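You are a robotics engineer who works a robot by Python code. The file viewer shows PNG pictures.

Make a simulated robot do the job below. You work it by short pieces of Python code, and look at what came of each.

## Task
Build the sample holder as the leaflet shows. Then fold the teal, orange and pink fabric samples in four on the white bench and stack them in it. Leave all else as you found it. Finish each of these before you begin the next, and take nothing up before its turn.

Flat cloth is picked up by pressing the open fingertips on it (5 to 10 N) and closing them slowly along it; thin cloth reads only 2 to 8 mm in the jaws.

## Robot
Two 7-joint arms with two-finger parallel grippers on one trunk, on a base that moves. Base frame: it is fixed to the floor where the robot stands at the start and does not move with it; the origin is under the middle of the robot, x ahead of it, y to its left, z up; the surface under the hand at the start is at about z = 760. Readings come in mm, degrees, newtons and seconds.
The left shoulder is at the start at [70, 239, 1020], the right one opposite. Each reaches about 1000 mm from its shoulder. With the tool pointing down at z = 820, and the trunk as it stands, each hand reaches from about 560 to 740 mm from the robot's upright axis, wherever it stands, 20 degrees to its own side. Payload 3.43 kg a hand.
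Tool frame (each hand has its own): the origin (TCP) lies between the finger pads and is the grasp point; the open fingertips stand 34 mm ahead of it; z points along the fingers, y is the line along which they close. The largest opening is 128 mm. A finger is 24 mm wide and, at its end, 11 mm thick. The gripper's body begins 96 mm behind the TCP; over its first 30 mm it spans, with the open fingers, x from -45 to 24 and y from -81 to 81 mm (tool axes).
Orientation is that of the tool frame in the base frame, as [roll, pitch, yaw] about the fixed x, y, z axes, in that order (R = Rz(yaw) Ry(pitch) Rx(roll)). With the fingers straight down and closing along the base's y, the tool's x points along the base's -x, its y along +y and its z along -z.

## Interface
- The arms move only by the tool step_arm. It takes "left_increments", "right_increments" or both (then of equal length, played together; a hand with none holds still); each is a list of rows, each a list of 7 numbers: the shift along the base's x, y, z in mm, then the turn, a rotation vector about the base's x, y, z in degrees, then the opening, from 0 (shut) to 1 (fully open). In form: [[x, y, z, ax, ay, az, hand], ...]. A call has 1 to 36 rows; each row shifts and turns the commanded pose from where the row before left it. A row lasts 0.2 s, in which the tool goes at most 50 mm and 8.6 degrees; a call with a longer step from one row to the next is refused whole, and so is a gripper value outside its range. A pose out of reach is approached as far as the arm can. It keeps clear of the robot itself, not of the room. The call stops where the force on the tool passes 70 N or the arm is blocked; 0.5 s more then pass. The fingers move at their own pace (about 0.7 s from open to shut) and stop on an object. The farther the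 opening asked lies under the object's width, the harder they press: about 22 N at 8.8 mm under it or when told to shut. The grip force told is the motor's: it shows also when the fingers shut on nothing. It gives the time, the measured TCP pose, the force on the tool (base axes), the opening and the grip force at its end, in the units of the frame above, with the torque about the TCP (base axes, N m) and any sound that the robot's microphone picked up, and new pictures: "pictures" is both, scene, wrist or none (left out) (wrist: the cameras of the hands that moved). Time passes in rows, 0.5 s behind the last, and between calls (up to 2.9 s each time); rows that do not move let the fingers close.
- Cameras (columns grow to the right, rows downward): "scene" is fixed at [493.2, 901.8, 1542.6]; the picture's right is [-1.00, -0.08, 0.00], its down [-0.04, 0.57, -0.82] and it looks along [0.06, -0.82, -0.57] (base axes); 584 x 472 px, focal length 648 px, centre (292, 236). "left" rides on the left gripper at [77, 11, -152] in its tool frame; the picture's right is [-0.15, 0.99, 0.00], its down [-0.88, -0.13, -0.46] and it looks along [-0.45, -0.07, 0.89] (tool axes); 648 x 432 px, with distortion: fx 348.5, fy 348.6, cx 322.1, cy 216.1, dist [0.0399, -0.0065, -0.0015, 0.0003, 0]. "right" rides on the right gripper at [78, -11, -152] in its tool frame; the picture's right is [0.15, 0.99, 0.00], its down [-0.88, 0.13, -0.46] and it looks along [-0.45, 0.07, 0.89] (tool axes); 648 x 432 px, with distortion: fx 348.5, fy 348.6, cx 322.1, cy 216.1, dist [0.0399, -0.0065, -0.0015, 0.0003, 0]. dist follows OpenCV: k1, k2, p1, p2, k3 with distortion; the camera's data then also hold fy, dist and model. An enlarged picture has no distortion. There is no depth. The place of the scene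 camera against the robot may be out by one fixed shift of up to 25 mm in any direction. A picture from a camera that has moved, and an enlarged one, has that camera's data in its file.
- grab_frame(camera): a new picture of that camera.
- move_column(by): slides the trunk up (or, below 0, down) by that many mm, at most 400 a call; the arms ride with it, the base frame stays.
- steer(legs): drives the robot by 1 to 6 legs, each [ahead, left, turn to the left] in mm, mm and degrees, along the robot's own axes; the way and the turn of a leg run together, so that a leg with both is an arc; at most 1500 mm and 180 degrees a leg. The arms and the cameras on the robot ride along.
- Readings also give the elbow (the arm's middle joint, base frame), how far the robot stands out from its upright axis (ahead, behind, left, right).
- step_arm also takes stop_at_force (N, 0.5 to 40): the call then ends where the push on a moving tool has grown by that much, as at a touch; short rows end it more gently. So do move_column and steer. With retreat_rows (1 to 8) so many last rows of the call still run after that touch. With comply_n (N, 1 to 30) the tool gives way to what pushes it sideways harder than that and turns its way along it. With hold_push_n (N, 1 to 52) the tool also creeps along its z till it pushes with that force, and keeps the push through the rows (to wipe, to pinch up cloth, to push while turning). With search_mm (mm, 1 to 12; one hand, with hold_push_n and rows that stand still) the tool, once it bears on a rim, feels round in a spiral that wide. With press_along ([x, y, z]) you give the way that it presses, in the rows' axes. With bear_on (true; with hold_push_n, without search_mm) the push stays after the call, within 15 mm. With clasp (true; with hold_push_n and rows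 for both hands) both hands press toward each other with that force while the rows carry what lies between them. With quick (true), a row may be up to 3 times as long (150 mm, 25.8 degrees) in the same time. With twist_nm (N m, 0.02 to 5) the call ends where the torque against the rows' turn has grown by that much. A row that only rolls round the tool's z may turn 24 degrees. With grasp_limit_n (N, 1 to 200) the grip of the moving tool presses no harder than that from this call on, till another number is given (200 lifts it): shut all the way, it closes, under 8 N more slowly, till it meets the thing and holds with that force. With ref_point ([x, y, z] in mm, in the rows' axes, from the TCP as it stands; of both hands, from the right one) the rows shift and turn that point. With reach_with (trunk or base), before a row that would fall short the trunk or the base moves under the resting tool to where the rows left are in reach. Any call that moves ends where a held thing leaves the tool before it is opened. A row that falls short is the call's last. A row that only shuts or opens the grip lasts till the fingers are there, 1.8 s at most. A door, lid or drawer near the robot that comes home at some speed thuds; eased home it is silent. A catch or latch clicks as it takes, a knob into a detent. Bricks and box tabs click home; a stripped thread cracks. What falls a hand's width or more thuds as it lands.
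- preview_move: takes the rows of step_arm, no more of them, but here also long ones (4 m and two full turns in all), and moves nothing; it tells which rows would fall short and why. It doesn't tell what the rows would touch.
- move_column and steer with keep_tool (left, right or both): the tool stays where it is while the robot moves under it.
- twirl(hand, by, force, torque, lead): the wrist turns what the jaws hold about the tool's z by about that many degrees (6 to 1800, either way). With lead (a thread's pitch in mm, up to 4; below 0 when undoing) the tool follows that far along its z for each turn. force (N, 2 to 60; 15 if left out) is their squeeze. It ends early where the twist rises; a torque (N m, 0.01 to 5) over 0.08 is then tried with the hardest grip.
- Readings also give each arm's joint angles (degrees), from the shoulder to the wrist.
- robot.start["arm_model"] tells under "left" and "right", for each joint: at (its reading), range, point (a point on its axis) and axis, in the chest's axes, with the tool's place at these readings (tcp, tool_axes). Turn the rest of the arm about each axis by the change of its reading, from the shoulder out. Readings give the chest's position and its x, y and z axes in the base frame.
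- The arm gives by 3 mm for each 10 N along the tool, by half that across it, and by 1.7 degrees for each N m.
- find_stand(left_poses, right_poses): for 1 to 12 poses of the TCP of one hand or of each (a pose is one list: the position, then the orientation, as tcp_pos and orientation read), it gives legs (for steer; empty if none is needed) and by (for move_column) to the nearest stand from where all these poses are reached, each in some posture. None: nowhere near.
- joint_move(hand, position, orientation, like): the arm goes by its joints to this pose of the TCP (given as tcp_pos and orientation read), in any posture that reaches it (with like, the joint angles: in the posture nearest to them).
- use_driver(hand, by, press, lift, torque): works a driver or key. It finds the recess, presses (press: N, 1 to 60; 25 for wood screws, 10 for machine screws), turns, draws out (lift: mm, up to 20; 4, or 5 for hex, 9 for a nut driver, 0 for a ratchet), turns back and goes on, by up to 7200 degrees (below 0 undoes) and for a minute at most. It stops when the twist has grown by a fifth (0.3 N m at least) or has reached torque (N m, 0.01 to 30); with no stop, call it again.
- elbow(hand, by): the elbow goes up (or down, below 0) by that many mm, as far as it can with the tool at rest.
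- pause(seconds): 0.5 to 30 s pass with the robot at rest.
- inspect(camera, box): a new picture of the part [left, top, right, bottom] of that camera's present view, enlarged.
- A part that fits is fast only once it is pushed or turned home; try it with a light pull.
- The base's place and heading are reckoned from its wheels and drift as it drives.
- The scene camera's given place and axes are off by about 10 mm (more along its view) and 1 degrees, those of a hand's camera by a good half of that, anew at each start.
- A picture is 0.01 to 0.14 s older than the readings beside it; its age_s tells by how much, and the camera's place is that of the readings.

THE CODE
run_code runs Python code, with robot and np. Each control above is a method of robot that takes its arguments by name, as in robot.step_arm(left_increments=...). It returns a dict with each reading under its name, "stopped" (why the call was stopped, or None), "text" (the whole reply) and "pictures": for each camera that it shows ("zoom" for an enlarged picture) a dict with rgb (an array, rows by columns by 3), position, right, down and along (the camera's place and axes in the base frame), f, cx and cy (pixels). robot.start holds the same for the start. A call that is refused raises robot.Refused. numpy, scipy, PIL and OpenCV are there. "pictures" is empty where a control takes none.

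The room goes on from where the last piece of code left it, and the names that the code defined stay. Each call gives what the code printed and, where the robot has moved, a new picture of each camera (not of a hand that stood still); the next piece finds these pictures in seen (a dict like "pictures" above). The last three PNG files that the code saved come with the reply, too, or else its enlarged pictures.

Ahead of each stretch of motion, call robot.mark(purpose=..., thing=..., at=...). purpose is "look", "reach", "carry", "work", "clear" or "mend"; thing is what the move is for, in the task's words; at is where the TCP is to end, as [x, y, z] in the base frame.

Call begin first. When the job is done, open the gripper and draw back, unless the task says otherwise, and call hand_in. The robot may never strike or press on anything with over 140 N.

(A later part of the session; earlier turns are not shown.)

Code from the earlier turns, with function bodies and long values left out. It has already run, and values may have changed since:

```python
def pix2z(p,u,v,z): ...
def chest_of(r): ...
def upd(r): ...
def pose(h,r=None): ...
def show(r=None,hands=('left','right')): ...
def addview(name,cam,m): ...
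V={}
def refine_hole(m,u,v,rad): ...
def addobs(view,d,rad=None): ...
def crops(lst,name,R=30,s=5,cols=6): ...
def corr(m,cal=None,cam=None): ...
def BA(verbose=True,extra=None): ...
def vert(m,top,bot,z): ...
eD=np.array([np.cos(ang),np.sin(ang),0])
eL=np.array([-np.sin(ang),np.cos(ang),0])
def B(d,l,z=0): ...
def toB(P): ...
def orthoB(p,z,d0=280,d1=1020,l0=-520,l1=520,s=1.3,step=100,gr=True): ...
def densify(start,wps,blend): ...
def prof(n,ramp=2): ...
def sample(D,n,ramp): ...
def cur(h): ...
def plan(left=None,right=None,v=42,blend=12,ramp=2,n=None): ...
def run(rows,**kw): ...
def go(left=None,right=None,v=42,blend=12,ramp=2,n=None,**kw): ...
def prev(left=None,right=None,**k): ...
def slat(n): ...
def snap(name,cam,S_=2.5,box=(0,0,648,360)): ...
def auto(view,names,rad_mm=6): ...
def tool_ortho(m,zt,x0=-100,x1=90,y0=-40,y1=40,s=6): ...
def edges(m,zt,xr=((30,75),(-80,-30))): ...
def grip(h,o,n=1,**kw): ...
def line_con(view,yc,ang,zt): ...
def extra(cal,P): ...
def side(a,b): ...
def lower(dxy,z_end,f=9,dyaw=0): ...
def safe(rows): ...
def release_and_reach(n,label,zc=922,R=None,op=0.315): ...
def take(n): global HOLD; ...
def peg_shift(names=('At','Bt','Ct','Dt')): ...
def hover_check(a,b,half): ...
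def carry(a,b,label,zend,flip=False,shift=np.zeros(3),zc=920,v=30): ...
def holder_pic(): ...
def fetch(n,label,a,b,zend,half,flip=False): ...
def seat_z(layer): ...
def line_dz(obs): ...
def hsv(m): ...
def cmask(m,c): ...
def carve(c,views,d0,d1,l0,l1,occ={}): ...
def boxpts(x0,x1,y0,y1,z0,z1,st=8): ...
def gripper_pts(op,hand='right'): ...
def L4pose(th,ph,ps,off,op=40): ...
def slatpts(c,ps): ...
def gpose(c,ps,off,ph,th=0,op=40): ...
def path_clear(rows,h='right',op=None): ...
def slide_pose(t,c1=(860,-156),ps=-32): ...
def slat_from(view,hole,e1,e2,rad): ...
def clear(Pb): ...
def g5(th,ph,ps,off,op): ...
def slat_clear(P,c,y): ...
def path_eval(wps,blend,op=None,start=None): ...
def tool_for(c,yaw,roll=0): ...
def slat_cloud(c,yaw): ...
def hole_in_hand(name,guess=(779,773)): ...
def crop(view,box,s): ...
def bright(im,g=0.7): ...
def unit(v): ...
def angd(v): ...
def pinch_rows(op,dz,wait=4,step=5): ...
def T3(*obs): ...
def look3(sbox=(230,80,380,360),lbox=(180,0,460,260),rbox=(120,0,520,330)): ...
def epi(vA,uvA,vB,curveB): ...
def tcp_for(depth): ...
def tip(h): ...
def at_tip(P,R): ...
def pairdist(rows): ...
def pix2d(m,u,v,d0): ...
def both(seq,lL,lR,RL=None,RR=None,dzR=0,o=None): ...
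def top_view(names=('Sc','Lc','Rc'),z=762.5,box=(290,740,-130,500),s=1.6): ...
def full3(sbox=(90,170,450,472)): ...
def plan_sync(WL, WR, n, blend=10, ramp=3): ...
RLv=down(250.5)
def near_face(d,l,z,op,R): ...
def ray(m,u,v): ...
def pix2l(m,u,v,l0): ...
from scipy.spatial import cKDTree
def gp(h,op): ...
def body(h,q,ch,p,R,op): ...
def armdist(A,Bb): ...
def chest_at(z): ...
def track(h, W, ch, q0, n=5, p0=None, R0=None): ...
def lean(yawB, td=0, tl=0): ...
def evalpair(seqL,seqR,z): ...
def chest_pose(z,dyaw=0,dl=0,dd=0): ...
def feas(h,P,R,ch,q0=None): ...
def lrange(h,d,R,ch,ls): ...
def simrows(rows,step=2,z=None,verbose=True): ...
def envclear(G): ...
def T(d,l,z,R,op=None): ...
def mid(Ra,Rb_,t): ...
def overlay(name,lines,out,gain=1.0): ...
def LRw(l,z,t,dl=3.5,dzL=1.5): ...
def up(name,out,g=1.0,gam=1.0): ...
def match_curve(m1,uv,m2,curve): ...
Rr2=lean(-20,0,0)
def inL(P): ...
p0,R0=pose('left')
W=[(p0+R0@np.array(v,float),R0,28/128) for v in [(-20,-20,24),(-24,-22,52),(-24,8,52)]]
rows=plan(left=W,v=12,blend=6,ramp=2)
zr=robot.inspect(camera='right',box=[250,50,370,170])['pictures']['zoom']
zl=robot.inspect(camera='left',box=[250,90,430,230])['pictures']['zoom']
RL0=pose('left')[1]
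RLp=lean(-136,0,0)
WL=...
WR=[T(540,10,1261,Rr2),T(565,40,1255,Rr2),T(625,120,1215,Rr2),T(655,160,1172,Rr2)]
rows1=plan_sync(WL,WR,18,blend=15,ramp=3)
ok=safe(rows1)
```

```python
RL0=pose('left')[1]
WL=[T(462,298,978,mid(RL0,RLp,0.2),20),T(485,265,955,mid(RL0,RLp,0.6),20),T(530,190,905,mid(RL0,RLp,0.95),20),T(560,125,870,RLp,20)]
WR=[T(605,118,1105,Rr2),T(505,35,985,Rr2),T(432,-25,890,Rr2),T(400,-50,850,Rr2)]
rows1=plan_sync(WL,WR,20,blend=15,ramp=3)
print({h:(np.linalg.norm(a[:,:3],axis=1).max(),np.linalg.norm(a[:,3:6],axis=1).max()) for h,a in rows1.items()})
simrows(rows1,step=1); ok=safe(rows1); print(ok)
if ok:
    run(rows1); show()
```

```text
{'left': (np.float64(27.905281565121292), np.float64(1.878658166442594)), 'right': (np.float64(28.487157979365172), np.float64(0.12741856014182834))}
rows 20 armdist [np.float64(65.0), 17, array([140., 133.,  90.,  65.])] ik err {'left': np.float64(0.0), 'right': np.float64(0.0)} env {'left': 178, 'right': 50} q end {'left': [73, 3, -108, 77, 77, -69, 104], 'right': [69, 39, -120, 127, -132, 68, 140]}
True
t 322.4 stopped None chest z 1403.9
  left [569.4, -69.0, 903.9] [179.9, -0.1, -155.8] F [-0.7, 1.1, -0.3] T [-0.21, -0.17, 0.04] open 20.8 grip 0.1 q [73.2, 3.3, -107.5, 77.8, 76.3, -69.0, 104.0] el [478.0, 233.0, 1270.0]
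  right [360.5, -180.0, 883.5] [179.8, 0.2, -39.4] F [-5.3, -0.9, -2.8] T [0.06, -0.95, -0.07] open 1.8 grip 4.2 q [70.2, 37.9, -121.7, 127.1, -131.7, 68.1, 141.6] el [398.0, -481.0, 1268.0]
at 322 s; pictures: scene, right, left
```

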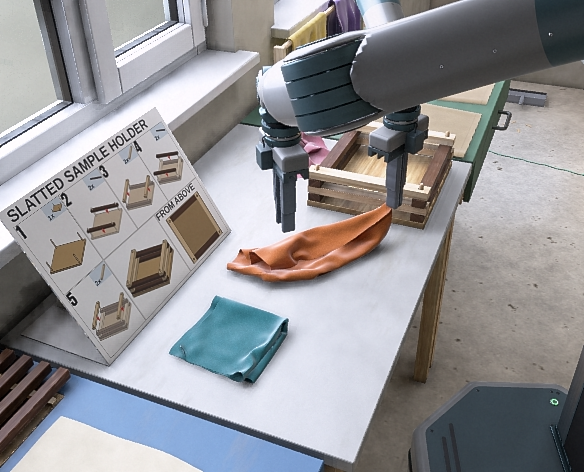

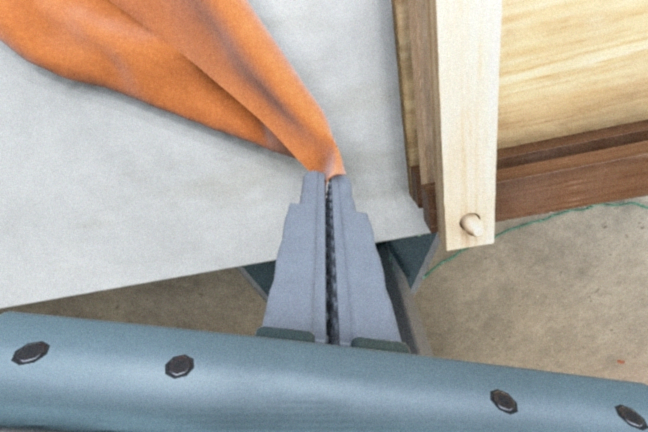

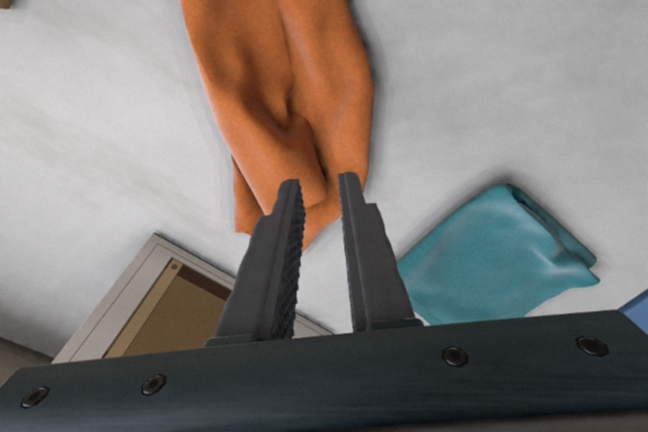

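```python
zl=robot.inspect(camera='left',box=[150,0,450,270])['pictures']['zoom']; addview('zl','left',zl); up('zl','b.png',1.3,0.9)
zs=robot.inspect(camera='scene',box=[220,190,400,300])['pictures']['zoom']; addview('zs','scene',zs); up('zs','c.png',1.1,0.9)
zr=robot.inspect(camera='right',box=[0,0,360,200])['pictures']['zoom']; addview('zr','right',zr); up('zr','a.png',1.0,1.1)
```

```text
at 322 s; pictures: b.png, c.png, a.png
```

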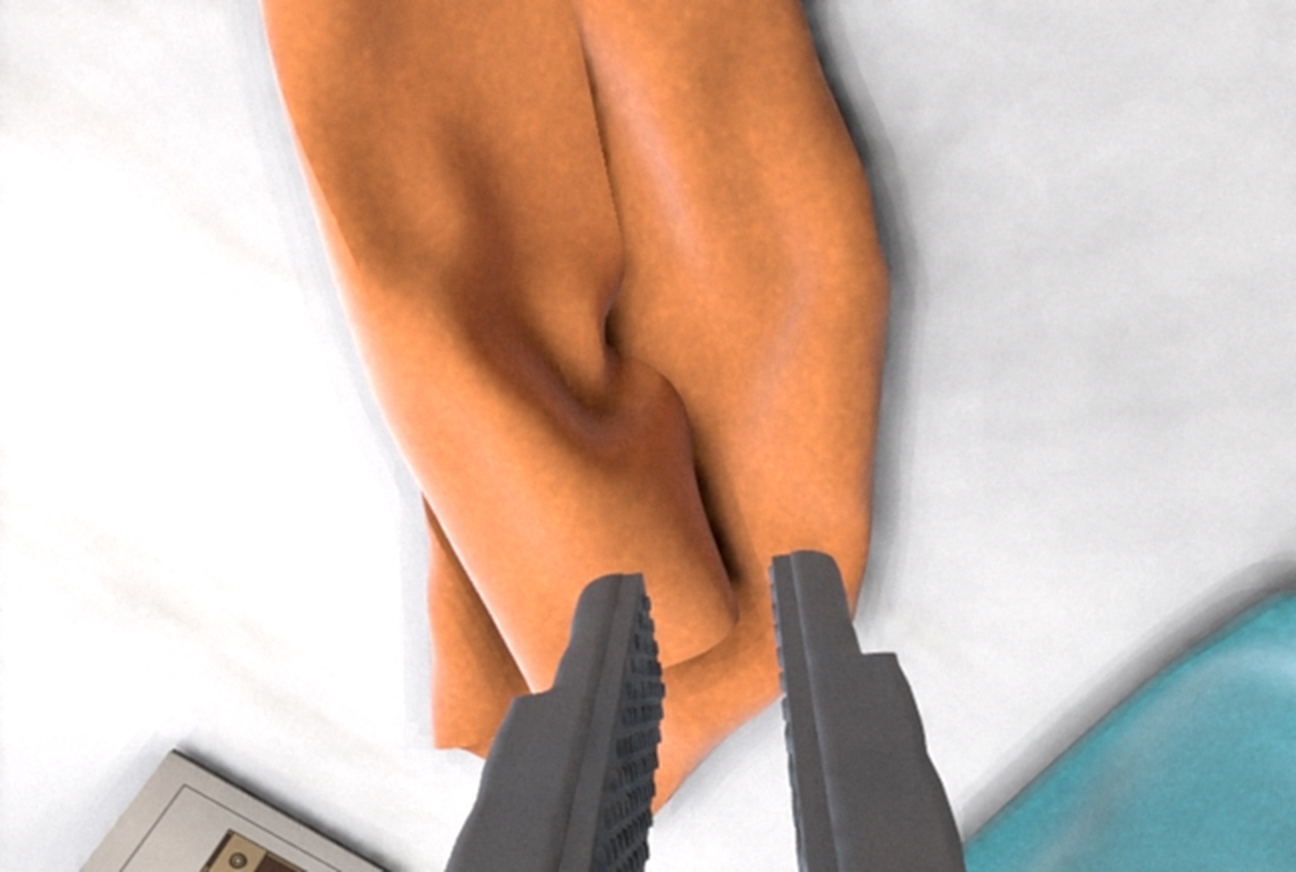

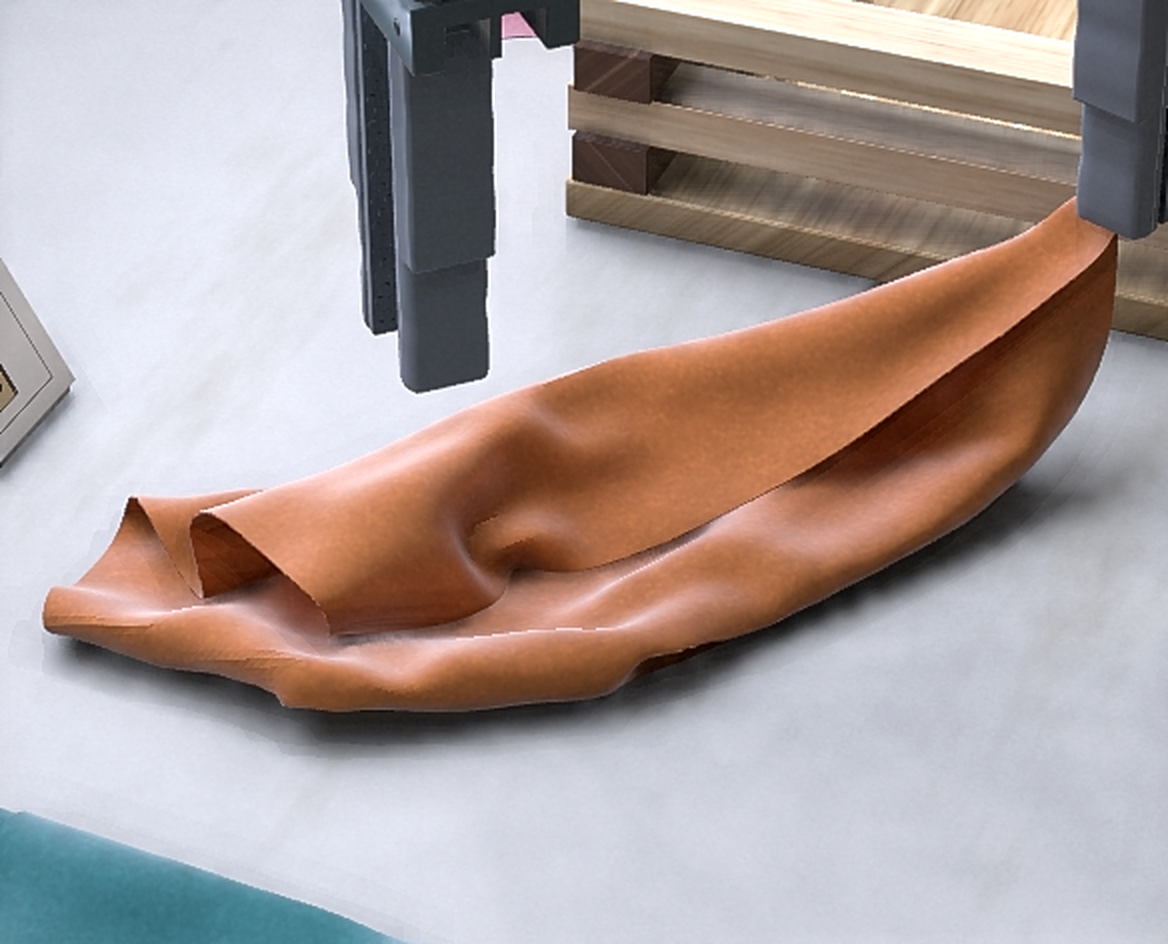

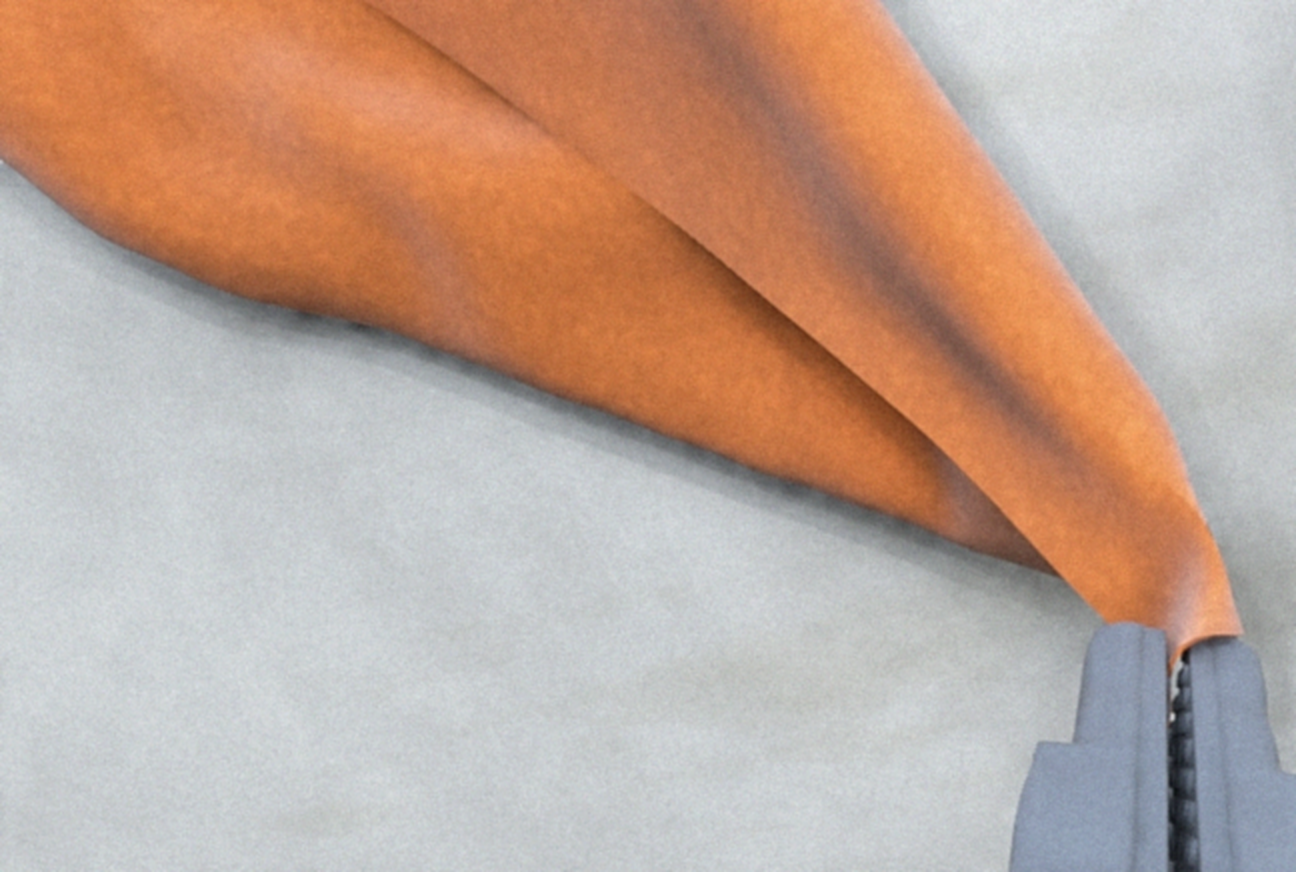

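```python
cl=corr(V['zl']); cs=corr(V['zs'])
zs2=robot.inspect(camera='scene',box=[222,235,312,290])['pictures']['zoom']; addview('zs2','scene',zs2); up('zs2','c.png',1.2,0.9)
zl2=robot.inspect(camera='left',box=[260,100,360,240])['pictures']['zoom']; addview('zl2','left',zl2); up('zl2','b.png',1.3,0.9)
endl=np.array([(735,585),(739,612),(730,635),(700,655),(665,668),(535,692)])/2
for uv in [(165,320),(161,303),(150,292),(130,275),(110,258),(97,260)]: print(uv,match_curve(cs,uv,cl,endl))
edl=np.array([(739,612),(732,580),(715,530),(697,480),(688,410),(665,378),(612,350),(605,325),(624,270),(605,150),(580,30)])/2
for uv in [(190,317),(220,312),(248,299),(256,285),(285,286),(330,271),(390,241)]: print(uv,match_curve(cs,uv,cl,edl))
print(np.round(toB(tip('right')),1))
```

```text
(165, 320) (array([460.8, 393.5, 991.2]), np.float64(1311.8))
(161, 303) (array([464.1, 390.1, 997. ]), np.float64(1349.0))
(150, 292) (array([ 469.4,  389.4, 1000.9]), np.float64(1362.3))
(130, 275) (array([ 478.7,  388.9, 1007. ]), np.float64(1381.4))
(110, 258) (array([ 488. ,  388.6, 1013.3]), np.float64(1404.5))
(97, 260) (array([ 492.8,  391.5, 1012.9]), np.float64(1381.1))
(190, 317) (array([451.4, 388.4, 991.8]), np.float64(1358.2))
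(220, 312) (array([440.2, 382.1, 993.2]), np.float64(1426.7))
(248, 299) (array([430.4, 374.2, 997.3]), np.float64(1531.1))
(256, 285) (array([ 428.6,  369.5, 1002. ]), np.float64(1605.1))
(285, 286) (array([ 417.1,  365. , 1001.6]), np.float64(1688.2))
(330, 271) (array([ 400.6,  354.4, 1006.7]), np.float64(1943.1))
(390, 241) (array([ 186.3,  911.9, 1459.6]), np.float64(1953.6))
[399.8 -49.4 849.5]
at 322 s; pictures: c.png, b.png
```

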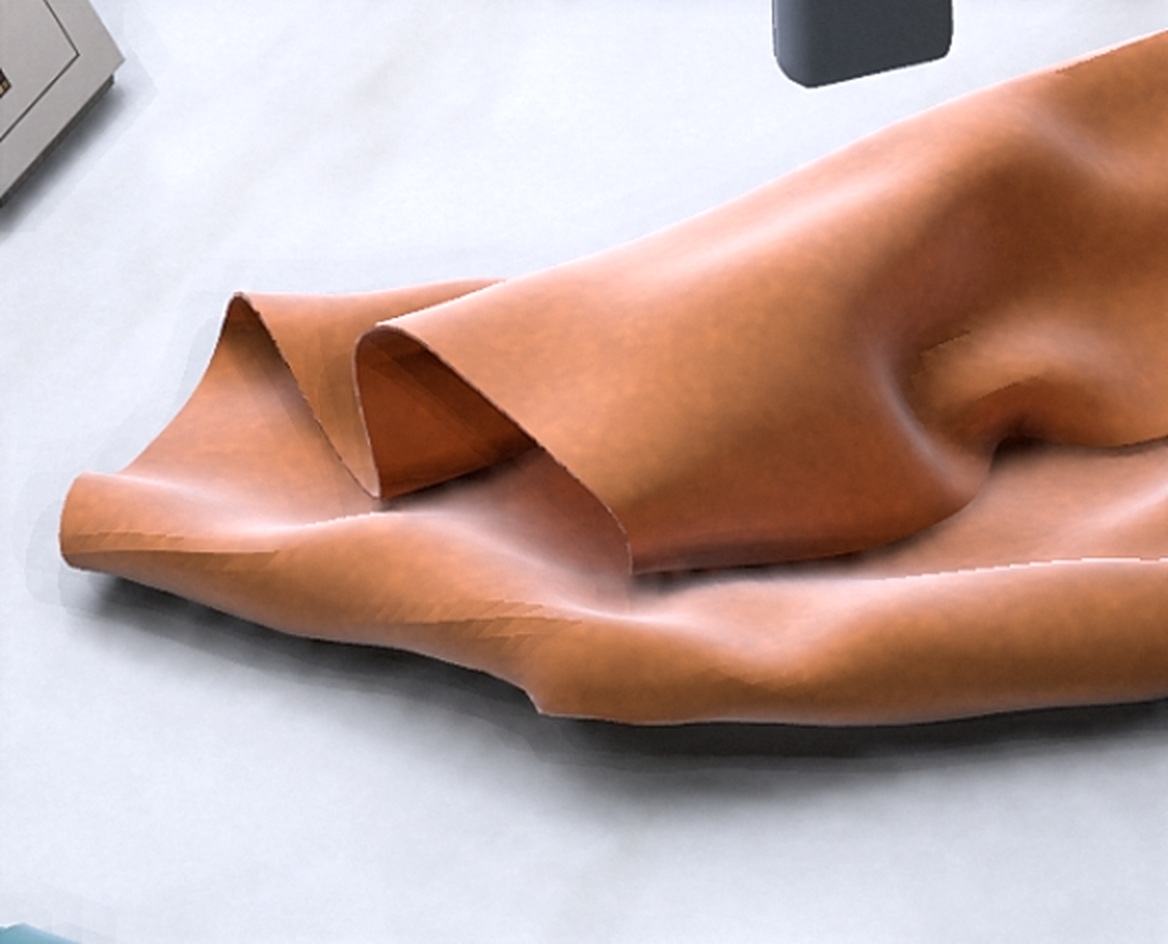

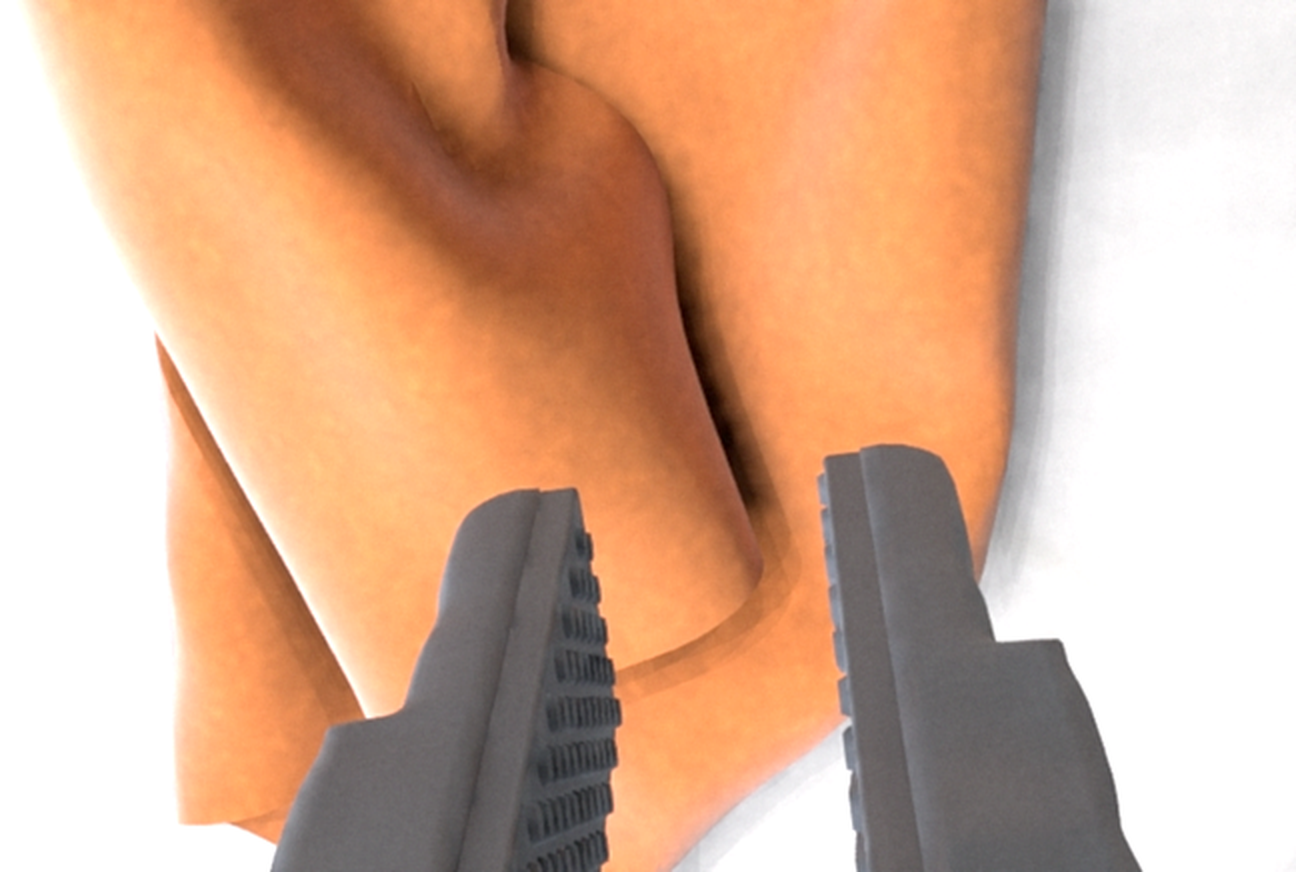

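```python
def match_curve(m1,uv,m2,curve,t0=100,t1=1600):
    o,d=ray(m1,*uv); C=np.vstack([np.linspace(curve[i],curve[i+1],30) for i in range(len(curve)-1)])
    ts=np.arange(t0,t1,0.5); P=o+ts[:,None]*d
    q=P-np.array(m2['position']); zz=q@np.array(m2['along'])
    U=np.stack([m2['cx']+m2['f']*(q@np.array(m2['right']))/zz,m2['cy']+m2['f']*(q@np.array(m2['down']))/zz],1)
    e=cKDTree(C).query(U)[0]; e[zz<20]=1e9; i=e.argmin()
    return np.round(toB(P[i]),1),round(e[i],1)
cs2=corr(V['zs2']); cl2=corr(V['zl2'])
endl2=np.array([(750,530),(763,565),(758,590),(720,625),(680,650),(620,668),(480,700),(370,720)])/2
for uv in [(633,575),(628,535),(600,495),(540,445),(460,375),(395,325),(360,345)]: print(uv,match_curve(cs2,np.array(uv)/2,cl2,endl2))
edl2=np.array([(763,565),(740,490),(700,380),(675,280),(665,175),(620,105),(530,65),(505,30)])/2
for uv in [(700,568),(800,558),(900,542),(980,490),(1005,440)]: print(uv,match_curve(cs2,np.array(uv)/2,cl2,edl2))
print(T3(('zs2',119,147),('zl2',90,411)))
print([np.round(toB(pix2z(cs2,190,249,z)),1).tolist() for z in (764,770,776)])
```

```text
(633, 575) (array([582.7, 147.5, 775.8]), np.float64(4.4))
(628, 535) (array([582.8, 148.3, 783.9]), np.float64(0.5))
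(600, 495) (array([586.3, 149.8, 791.4]), np.float64(0.4))
(540, 445) (array([598. , 145.5, 794.3]), np.float64(0.2))
(460, 375) (array([618.2, 130.9, 791.4]), np.float64(0.6))
(395, 325) (array([634.9, 119.3, 788.1]), np.float64(4.5))
(360, 345) (array([640.5, 120.5, 783.6]), np.float64(14.8))
(700, 568) (array([576.5, 137.5, 771.6]), np.float64(0.3))
(800, 558) (array([566.4, 123.8, 766.5]), np.float64(0.4))
(900, 542) (array([554.7, 112.9, 764.9]), np.float64(0.8))
(980, 490) (array([552.6,  87. , 756.8]), np.float64(0.1))
(1005, 440) (array([549.7,  83.7, 765. ]), np.float64(1.7))
[669.3 106.9 776.7] err [0.8 0.8]
[ 666.6 -122.6  776.7]
[[633.1, 131.2, 764.0], [629.4, 138.0, 770.0], [625.7, 144.9, 776.0]]
at 322 s; pictures: none, as the robot has not moved
```

```python
av=np.array([np.cos(np.radians(-128)),np.sin(np.radians(-128))]); nv=np.array([np.cos(np.radians(-38)),np.sin(np.radians(-38))])
C0=np.array([582.7,147.5]); RLp=lean(-128,0,0)
def PP(n,z,a=3): c=C0+av*a+nv*(n-12); return T(c[0],c[1],z,RLp,24)
robot.mark(purpose='reach',thing='orange fabric sample (second corner)',at=PP(22,766)[0].tolist())
rows=plan(left=[PP(0,815),PP(0,796),PP(9,790),PP(17,782),PP(22,770)],v=11,blend=3,ramp=1); print(len(rows['left']))
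simrows(rows)
run(rows); show(hands=('left',))
zl=robot.inspect(camera='left',box=[245,110,395,240])['pictures']['zoom']; addview('zl','left',zl); up('zl','b.png',1.3,0.9)
zs2=robot.inspect(camera='scene',box=[222,235,312,290])['pictures']['zoom']; addview('zs2','scene',zs2); up('zs2','c.png',1.2,0.9)
```

```text
12
rows 12 armdist [np.float64(67.0), 0, array([144., 136.,  95.,  67.])] ik err {'left': np.float64(0.0), 'right': 0} env {'left': 99, 'right': 50} q end {'left': [64, -3, -108, 55, 76, -62, 98], 'right': [70, 38, -122, 127, -132, 68, 142]}
t 325.2 stopped None chest z 1404.2
  left [601.5, -66.1, 804.1] [179.9, 0.1, -147.4] F [-0.3, 2.2, -0.1] T [-0.37, -0.11, 0.05] open 23.9 grip 0.1 q [63.6, -2.3, -107.7, 55.8, 75.1, -62.4, 98.6] el [448.0, 191.0, 1206.0]
at 325 s; pictures: scene, left, b.png, c.png
```

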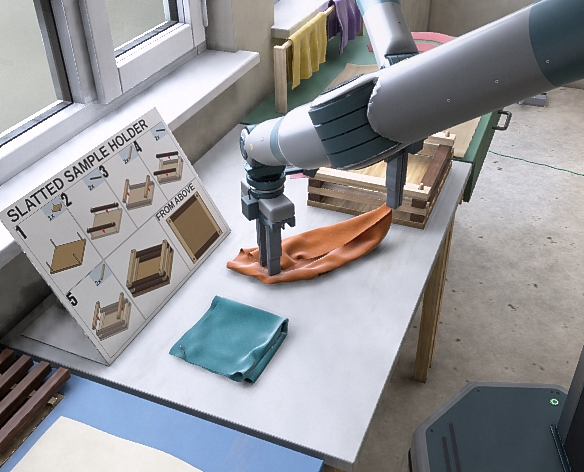

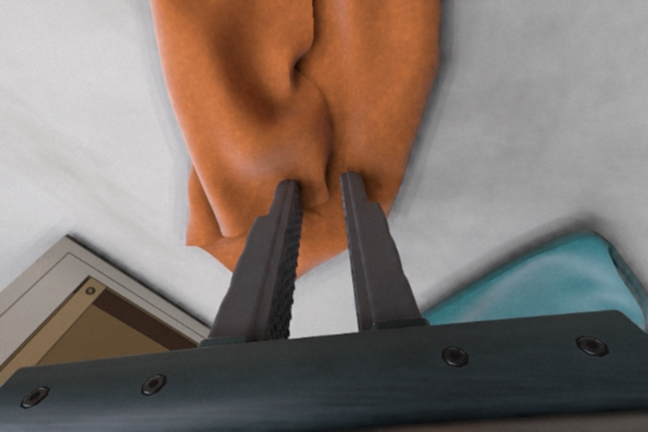

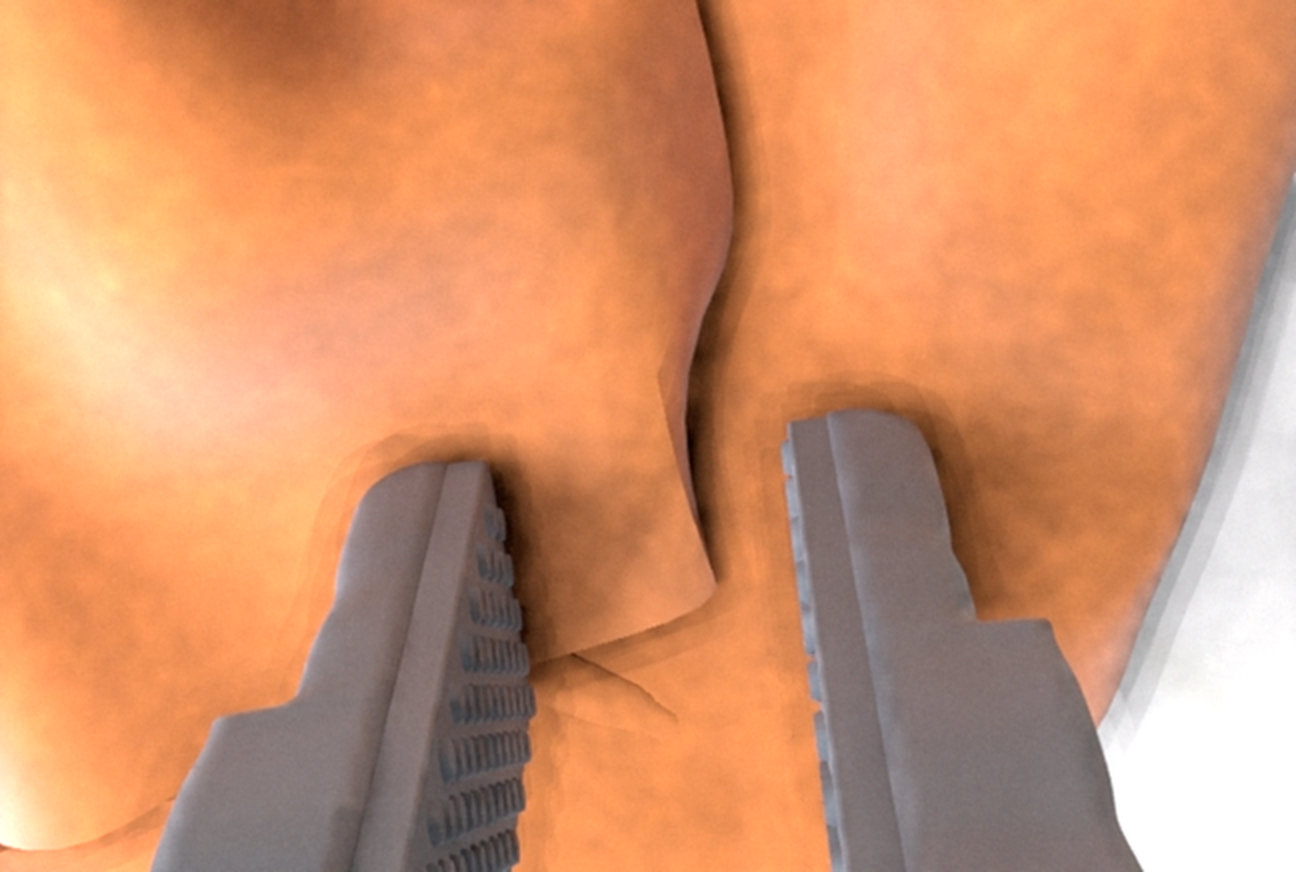

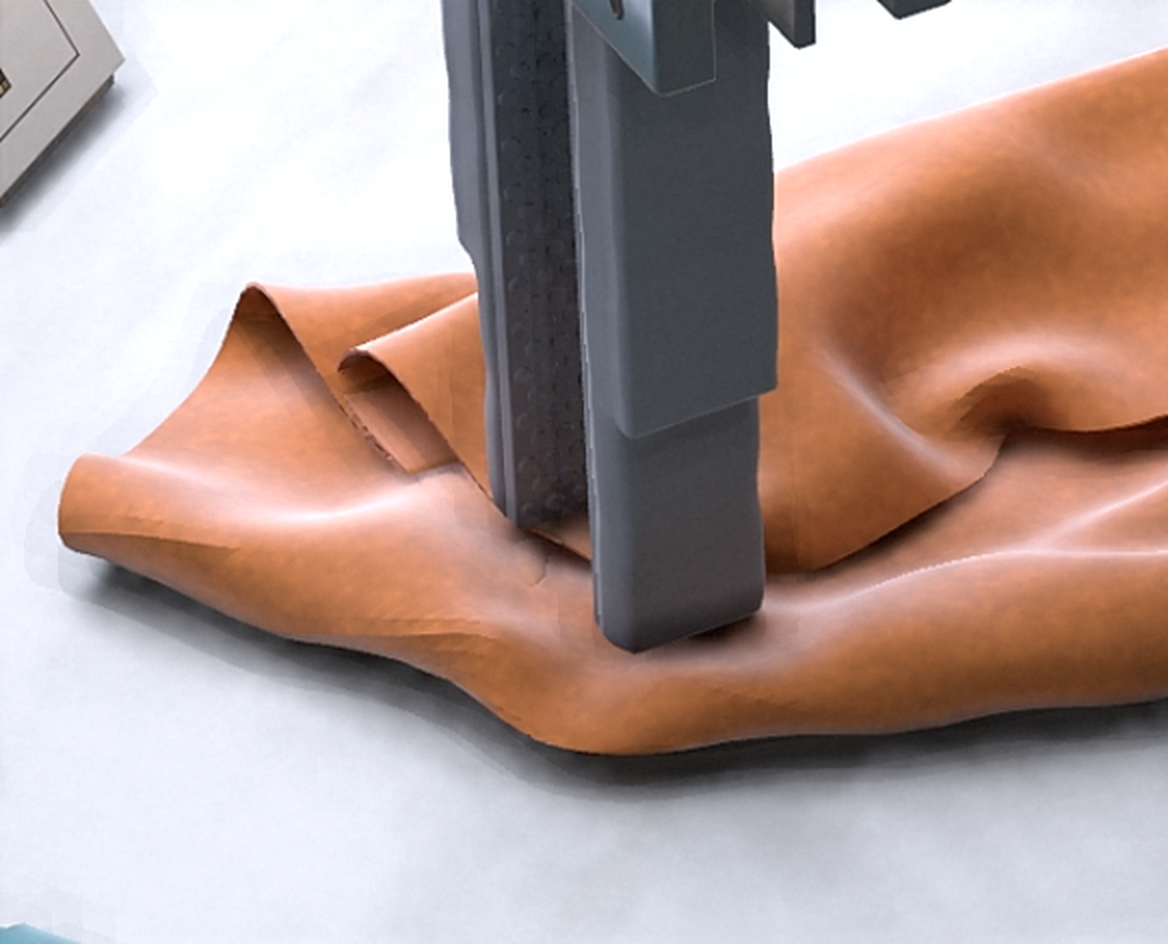

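```python
n3=eD*nv[0]+eL*nv[1]
ops=[24,24,24,24,20,16,12,8,4,0,0,0]
pr=np.zeros((len(ops),7)); pr[:,6]=np.array(ops)/128; pr[0,2]=-3
for i in range(5,10): pr[i,:3]=-n3*1.4
r=run({'left':pr},hold_push_n=6)
show(hands=('left',)); print(np.round(toB(tip('left')),1))
if r['left_opening']>2.6:
    pr=np.zeros((4,7)); pr[:,6]=np.array([max(3.5,r['left_opening']-0.5),0,0,0])/128
    run({'left':pr}); show(hands=('left',))
zl=robot.inspect(camera='left',box=[245,110,395,240])['pictures']['zoom']; addview('zl','left',zl); up('zl','b.png',1.3,0.9)
zs2=robot.inspect(camera='scene',box=[222,235,312,290])['pictures']['zoom']; addview('zs2','scene',zs2); up('zs2','c.png',1.2,0.9)
```

```text
t 328.3 stopped None chest z 1404.2
  left [598.0, -61.2, 796.2] [-179.9, 0.1, -147.5] F [0.9, -0.2, 5.8] T [-0.24, -0.14, 0.04] open 2.4 grip 5.6 q [62.7, -1.7, -107.6, 56.0, 74.2, -61.8, 98.5] el [445.0, 195.0, 1200.0]
[584.2 141.9 762.2]
at 328 s; pictures: scene, left, b.png, c.png
```

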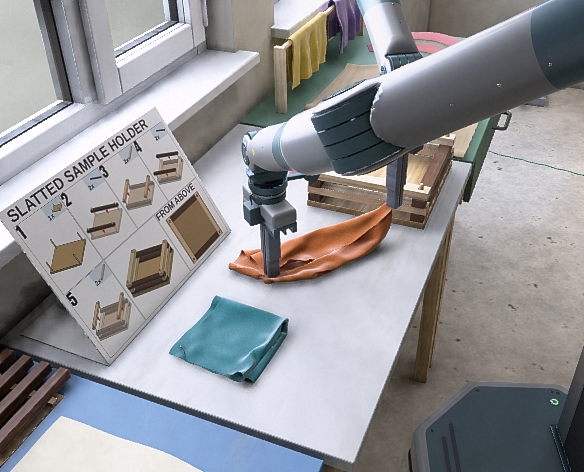

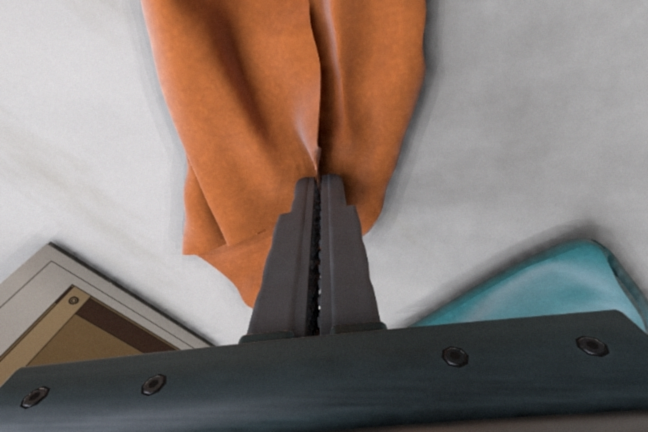

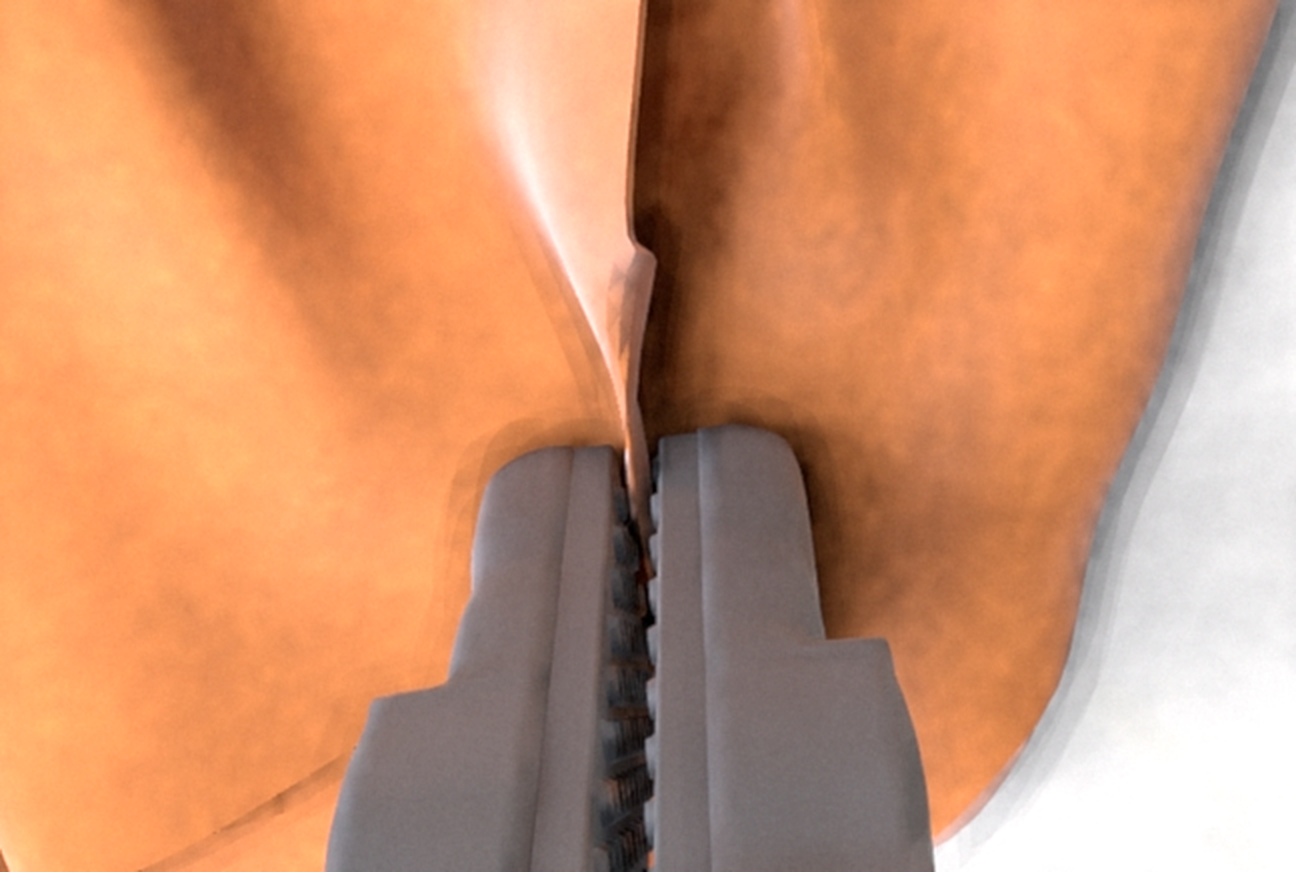

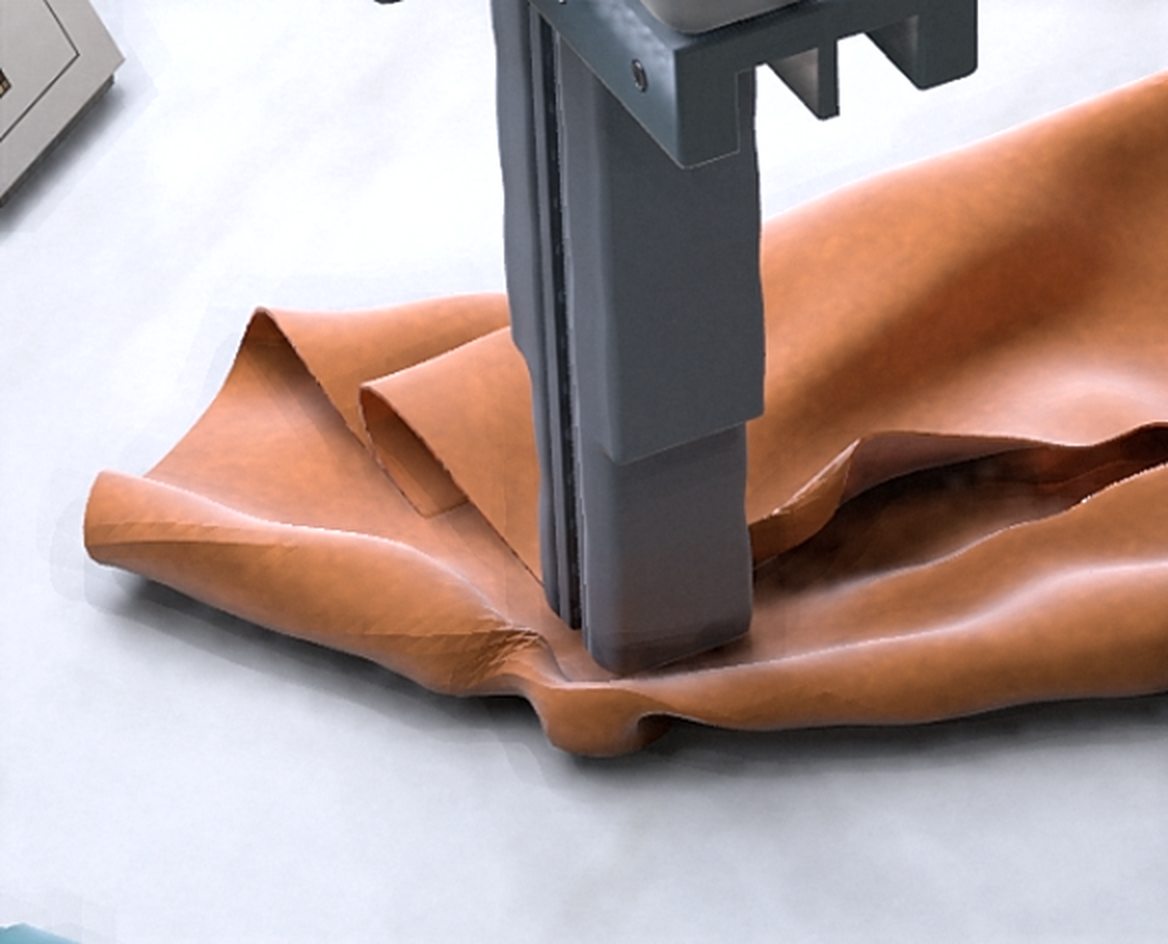

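```python
robot.mark(purpose='work',thing='orange fabric sample (spread it between both hands)',at=T(560,205,1110,RLv)[0].tolist())
RLs=lean(-90); RRs=lean(90); RL0=pose('left')[1]; RR0=pose('right')[1]
WL=[T(583,143,800,RL0),T(575,160,880,mid(RL0,RLs,0.3))]
WR=[T(412,-46,868,mid(RR0,RRs,0.1)),T(455,-52,925,mid(RR0,RRs,0.35))]
rows1=plan_sync(WL,WR,9,blend=10,ramp=2)
print({h:(np.linalg.norm(a[:,:3],axis=1).max(),np.linalg.norm(a[:,3:6],axis=1).max()) for h,a in rows1.items()})
simrows(rows1,step=1); print(pairdist(rows1)); ok=safe(rows1); print(ok)
if ok:
    run(rows1); show()
    zs=robot.inspect(camera='scene',box=[210,150,410,310])['pictures']['zoom']; addview('zs','scene',zs); up('zs','c.png',1.1,0.9)
```

```text
{'left': (np.float64(17.14398392102173), np.float64(2.3784214410483644)), 'right': (np.float64(14.942708370175595), np.float64(5.732199129640997))}
rows 9 armdist [np.float64(59.0), 8, array([150., 108., 124.,  59.])] ik err {'left': np.float64(0.0), 'right': np.float64(0.0)} env {'left': 110, 'right': 51} q end {'left': [73, 6, -104, 76, 76, -71, 118], 'right': [88, 39, -128, 128, -118, 61, 98]}
[278. 273. 266. 260. 256. 253. 250. 248. 248.]
True
t 330.5 stopped None chest z 1404.7
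  left [594.2, -40.0, 911.6] [179.9, 0.1, -136.3] F [-1.3, 2.3, -0.9] T [-0.43, -0.33, 0.05] open 2.3 grip 5.3 q [72.0, 6.7, -103.4, 77.0, 75.1, -71.4, 118.6] el [476.0, 258.0, 1266.0]
  right [412.3, -200.7, 959.3] [-179.8, 0.1, -0.8] F [-6.0, -0.6, -3.3] T [0.01, -1.07, -0.1] open 1.8 grip 3.7 q [85.1, 40.6, -124.4, 128.8, -118.8, 64.2, 96.9] el [410.0, -498.0, 1358.0]
at 331 s; pictures: scene, right, left, c.png
```

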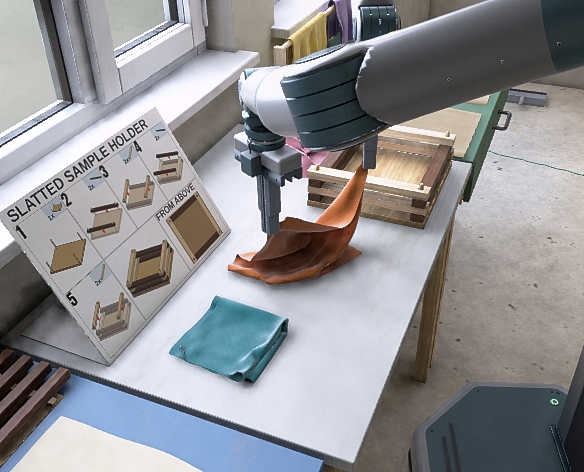

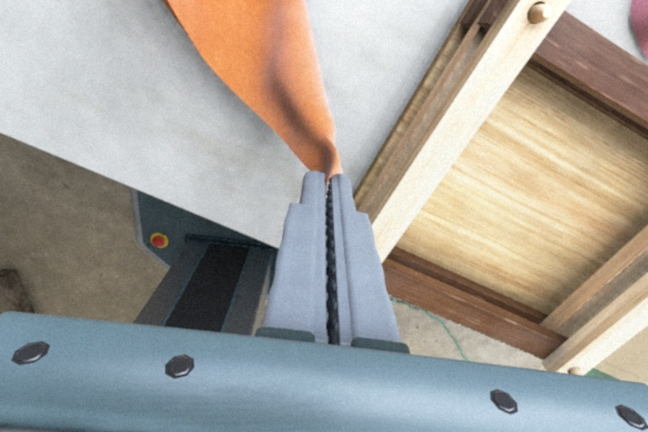

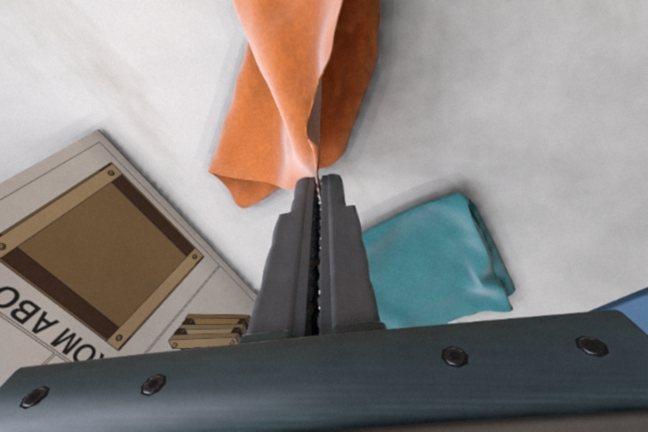

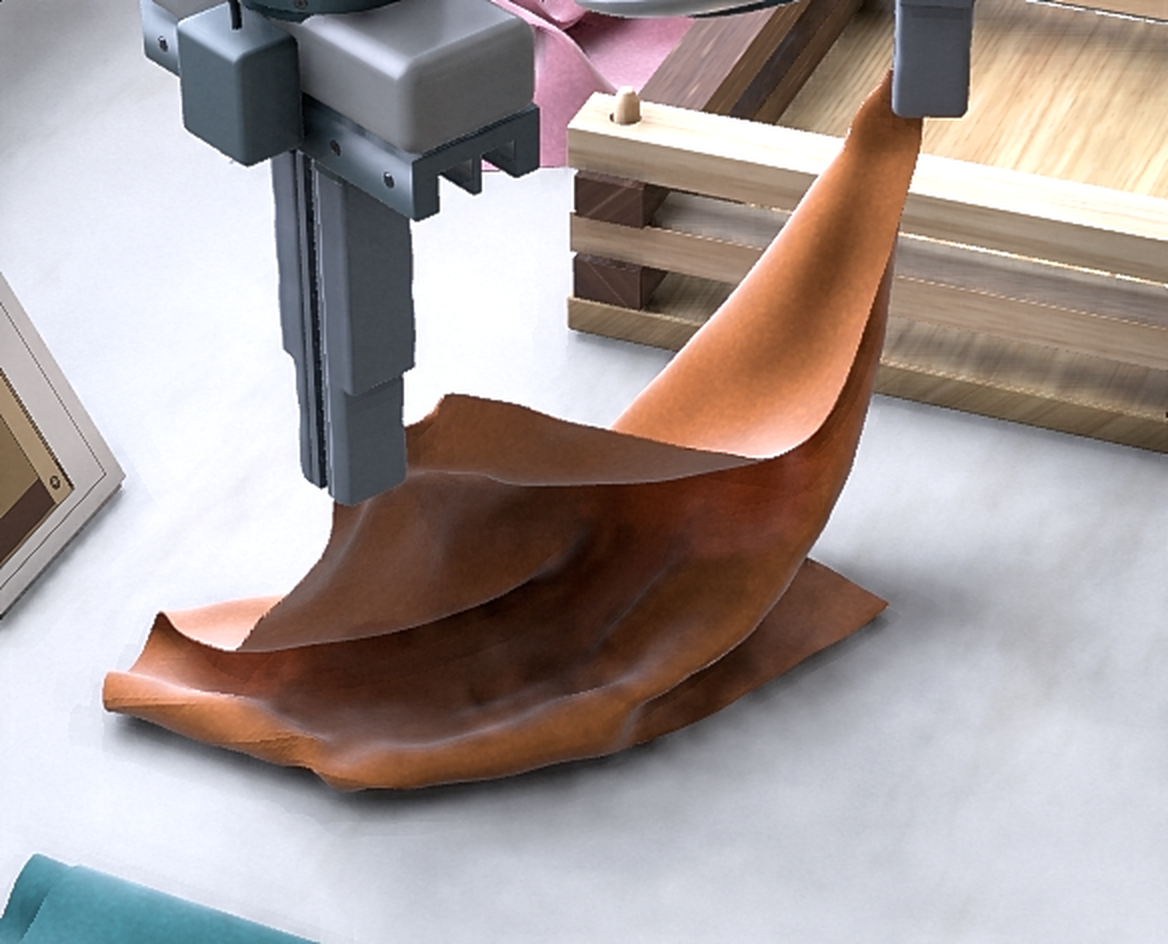

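```python
RL0=pose('left')[1]; RR0=pose('right')[1]
WL=[T(580,185,1000,mid(RL0,RLs,0.6)),T(600,205,1090,RLs),T(625,208,1112,RLs)]
WR=[T(520,-62,1025,mid(RR0,RRs,0.55)),T(590,-68,1098,mid(RR0,RRs,0.92)),T(625,-70,1112,RRs)]
rows1=plan_sync(WL,WR,16,blend=15,ramp=3)
print({h:(np.linalg.norm(a[:,:3],axis=1).max(),np.linalg.norm(a[:,3:6],axis=1).max()) for h,a in rows1.items()})
simrows(rows1,step=1); print(pairdist(rows1)); ok=safe(rows1); print(ok)
if ok:
    run(rows1); show()
```

```text
{'left': (np.float64(20.306742785448908), np.float64(2.613010722247724)), 'right': (np.float64(20.30037094440891), np.float64(6.372510683478852))}
rows 16 armdist [np.float64(44.0), 5, array([155., 100., 122.,  44.])] ik err {'left': np.float64(0.0), 'right': np.float64(0.0)} env {'left': 178, 'right': 84} q end {'left': [89, 10, -92, 78, 90, -88, 138], 'right': [110, 46, -121, 110, -83, 70, -11]}
[247. 247. 247. 248. 249. 251. 254. 256. 259. 262. 266. 270. 274. 276. 277. 278.]
True
t 334.3 stopped None chest z 1403.4
  left [658.7, -12.8, 1146.6] [-180.0, -0.1, -109.4] F [-1.4, 3.5, -1.4] T [-0.64, -0.37, 0.1] open 2.3 grip 5.5 q [90.0, 11.0, -92.9, 79.0, 90.5, -86.9, 138.7] el [497.0, 289.0, 1402.0]
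  right [565.7, -275.1, 1145.8] [180.0, -0.2, 70.1] F [-4.5, 0.3, -2.7] T [-0.13, -0.78, -0.09] open 1.8 grip 3.3 q [108.7, 47.3, -119.2, 111.4, -83.6, 71.1, -10.2] el [370.0, -535.0, 1489.0]
at 334 s; pictures: scene, right, left
```

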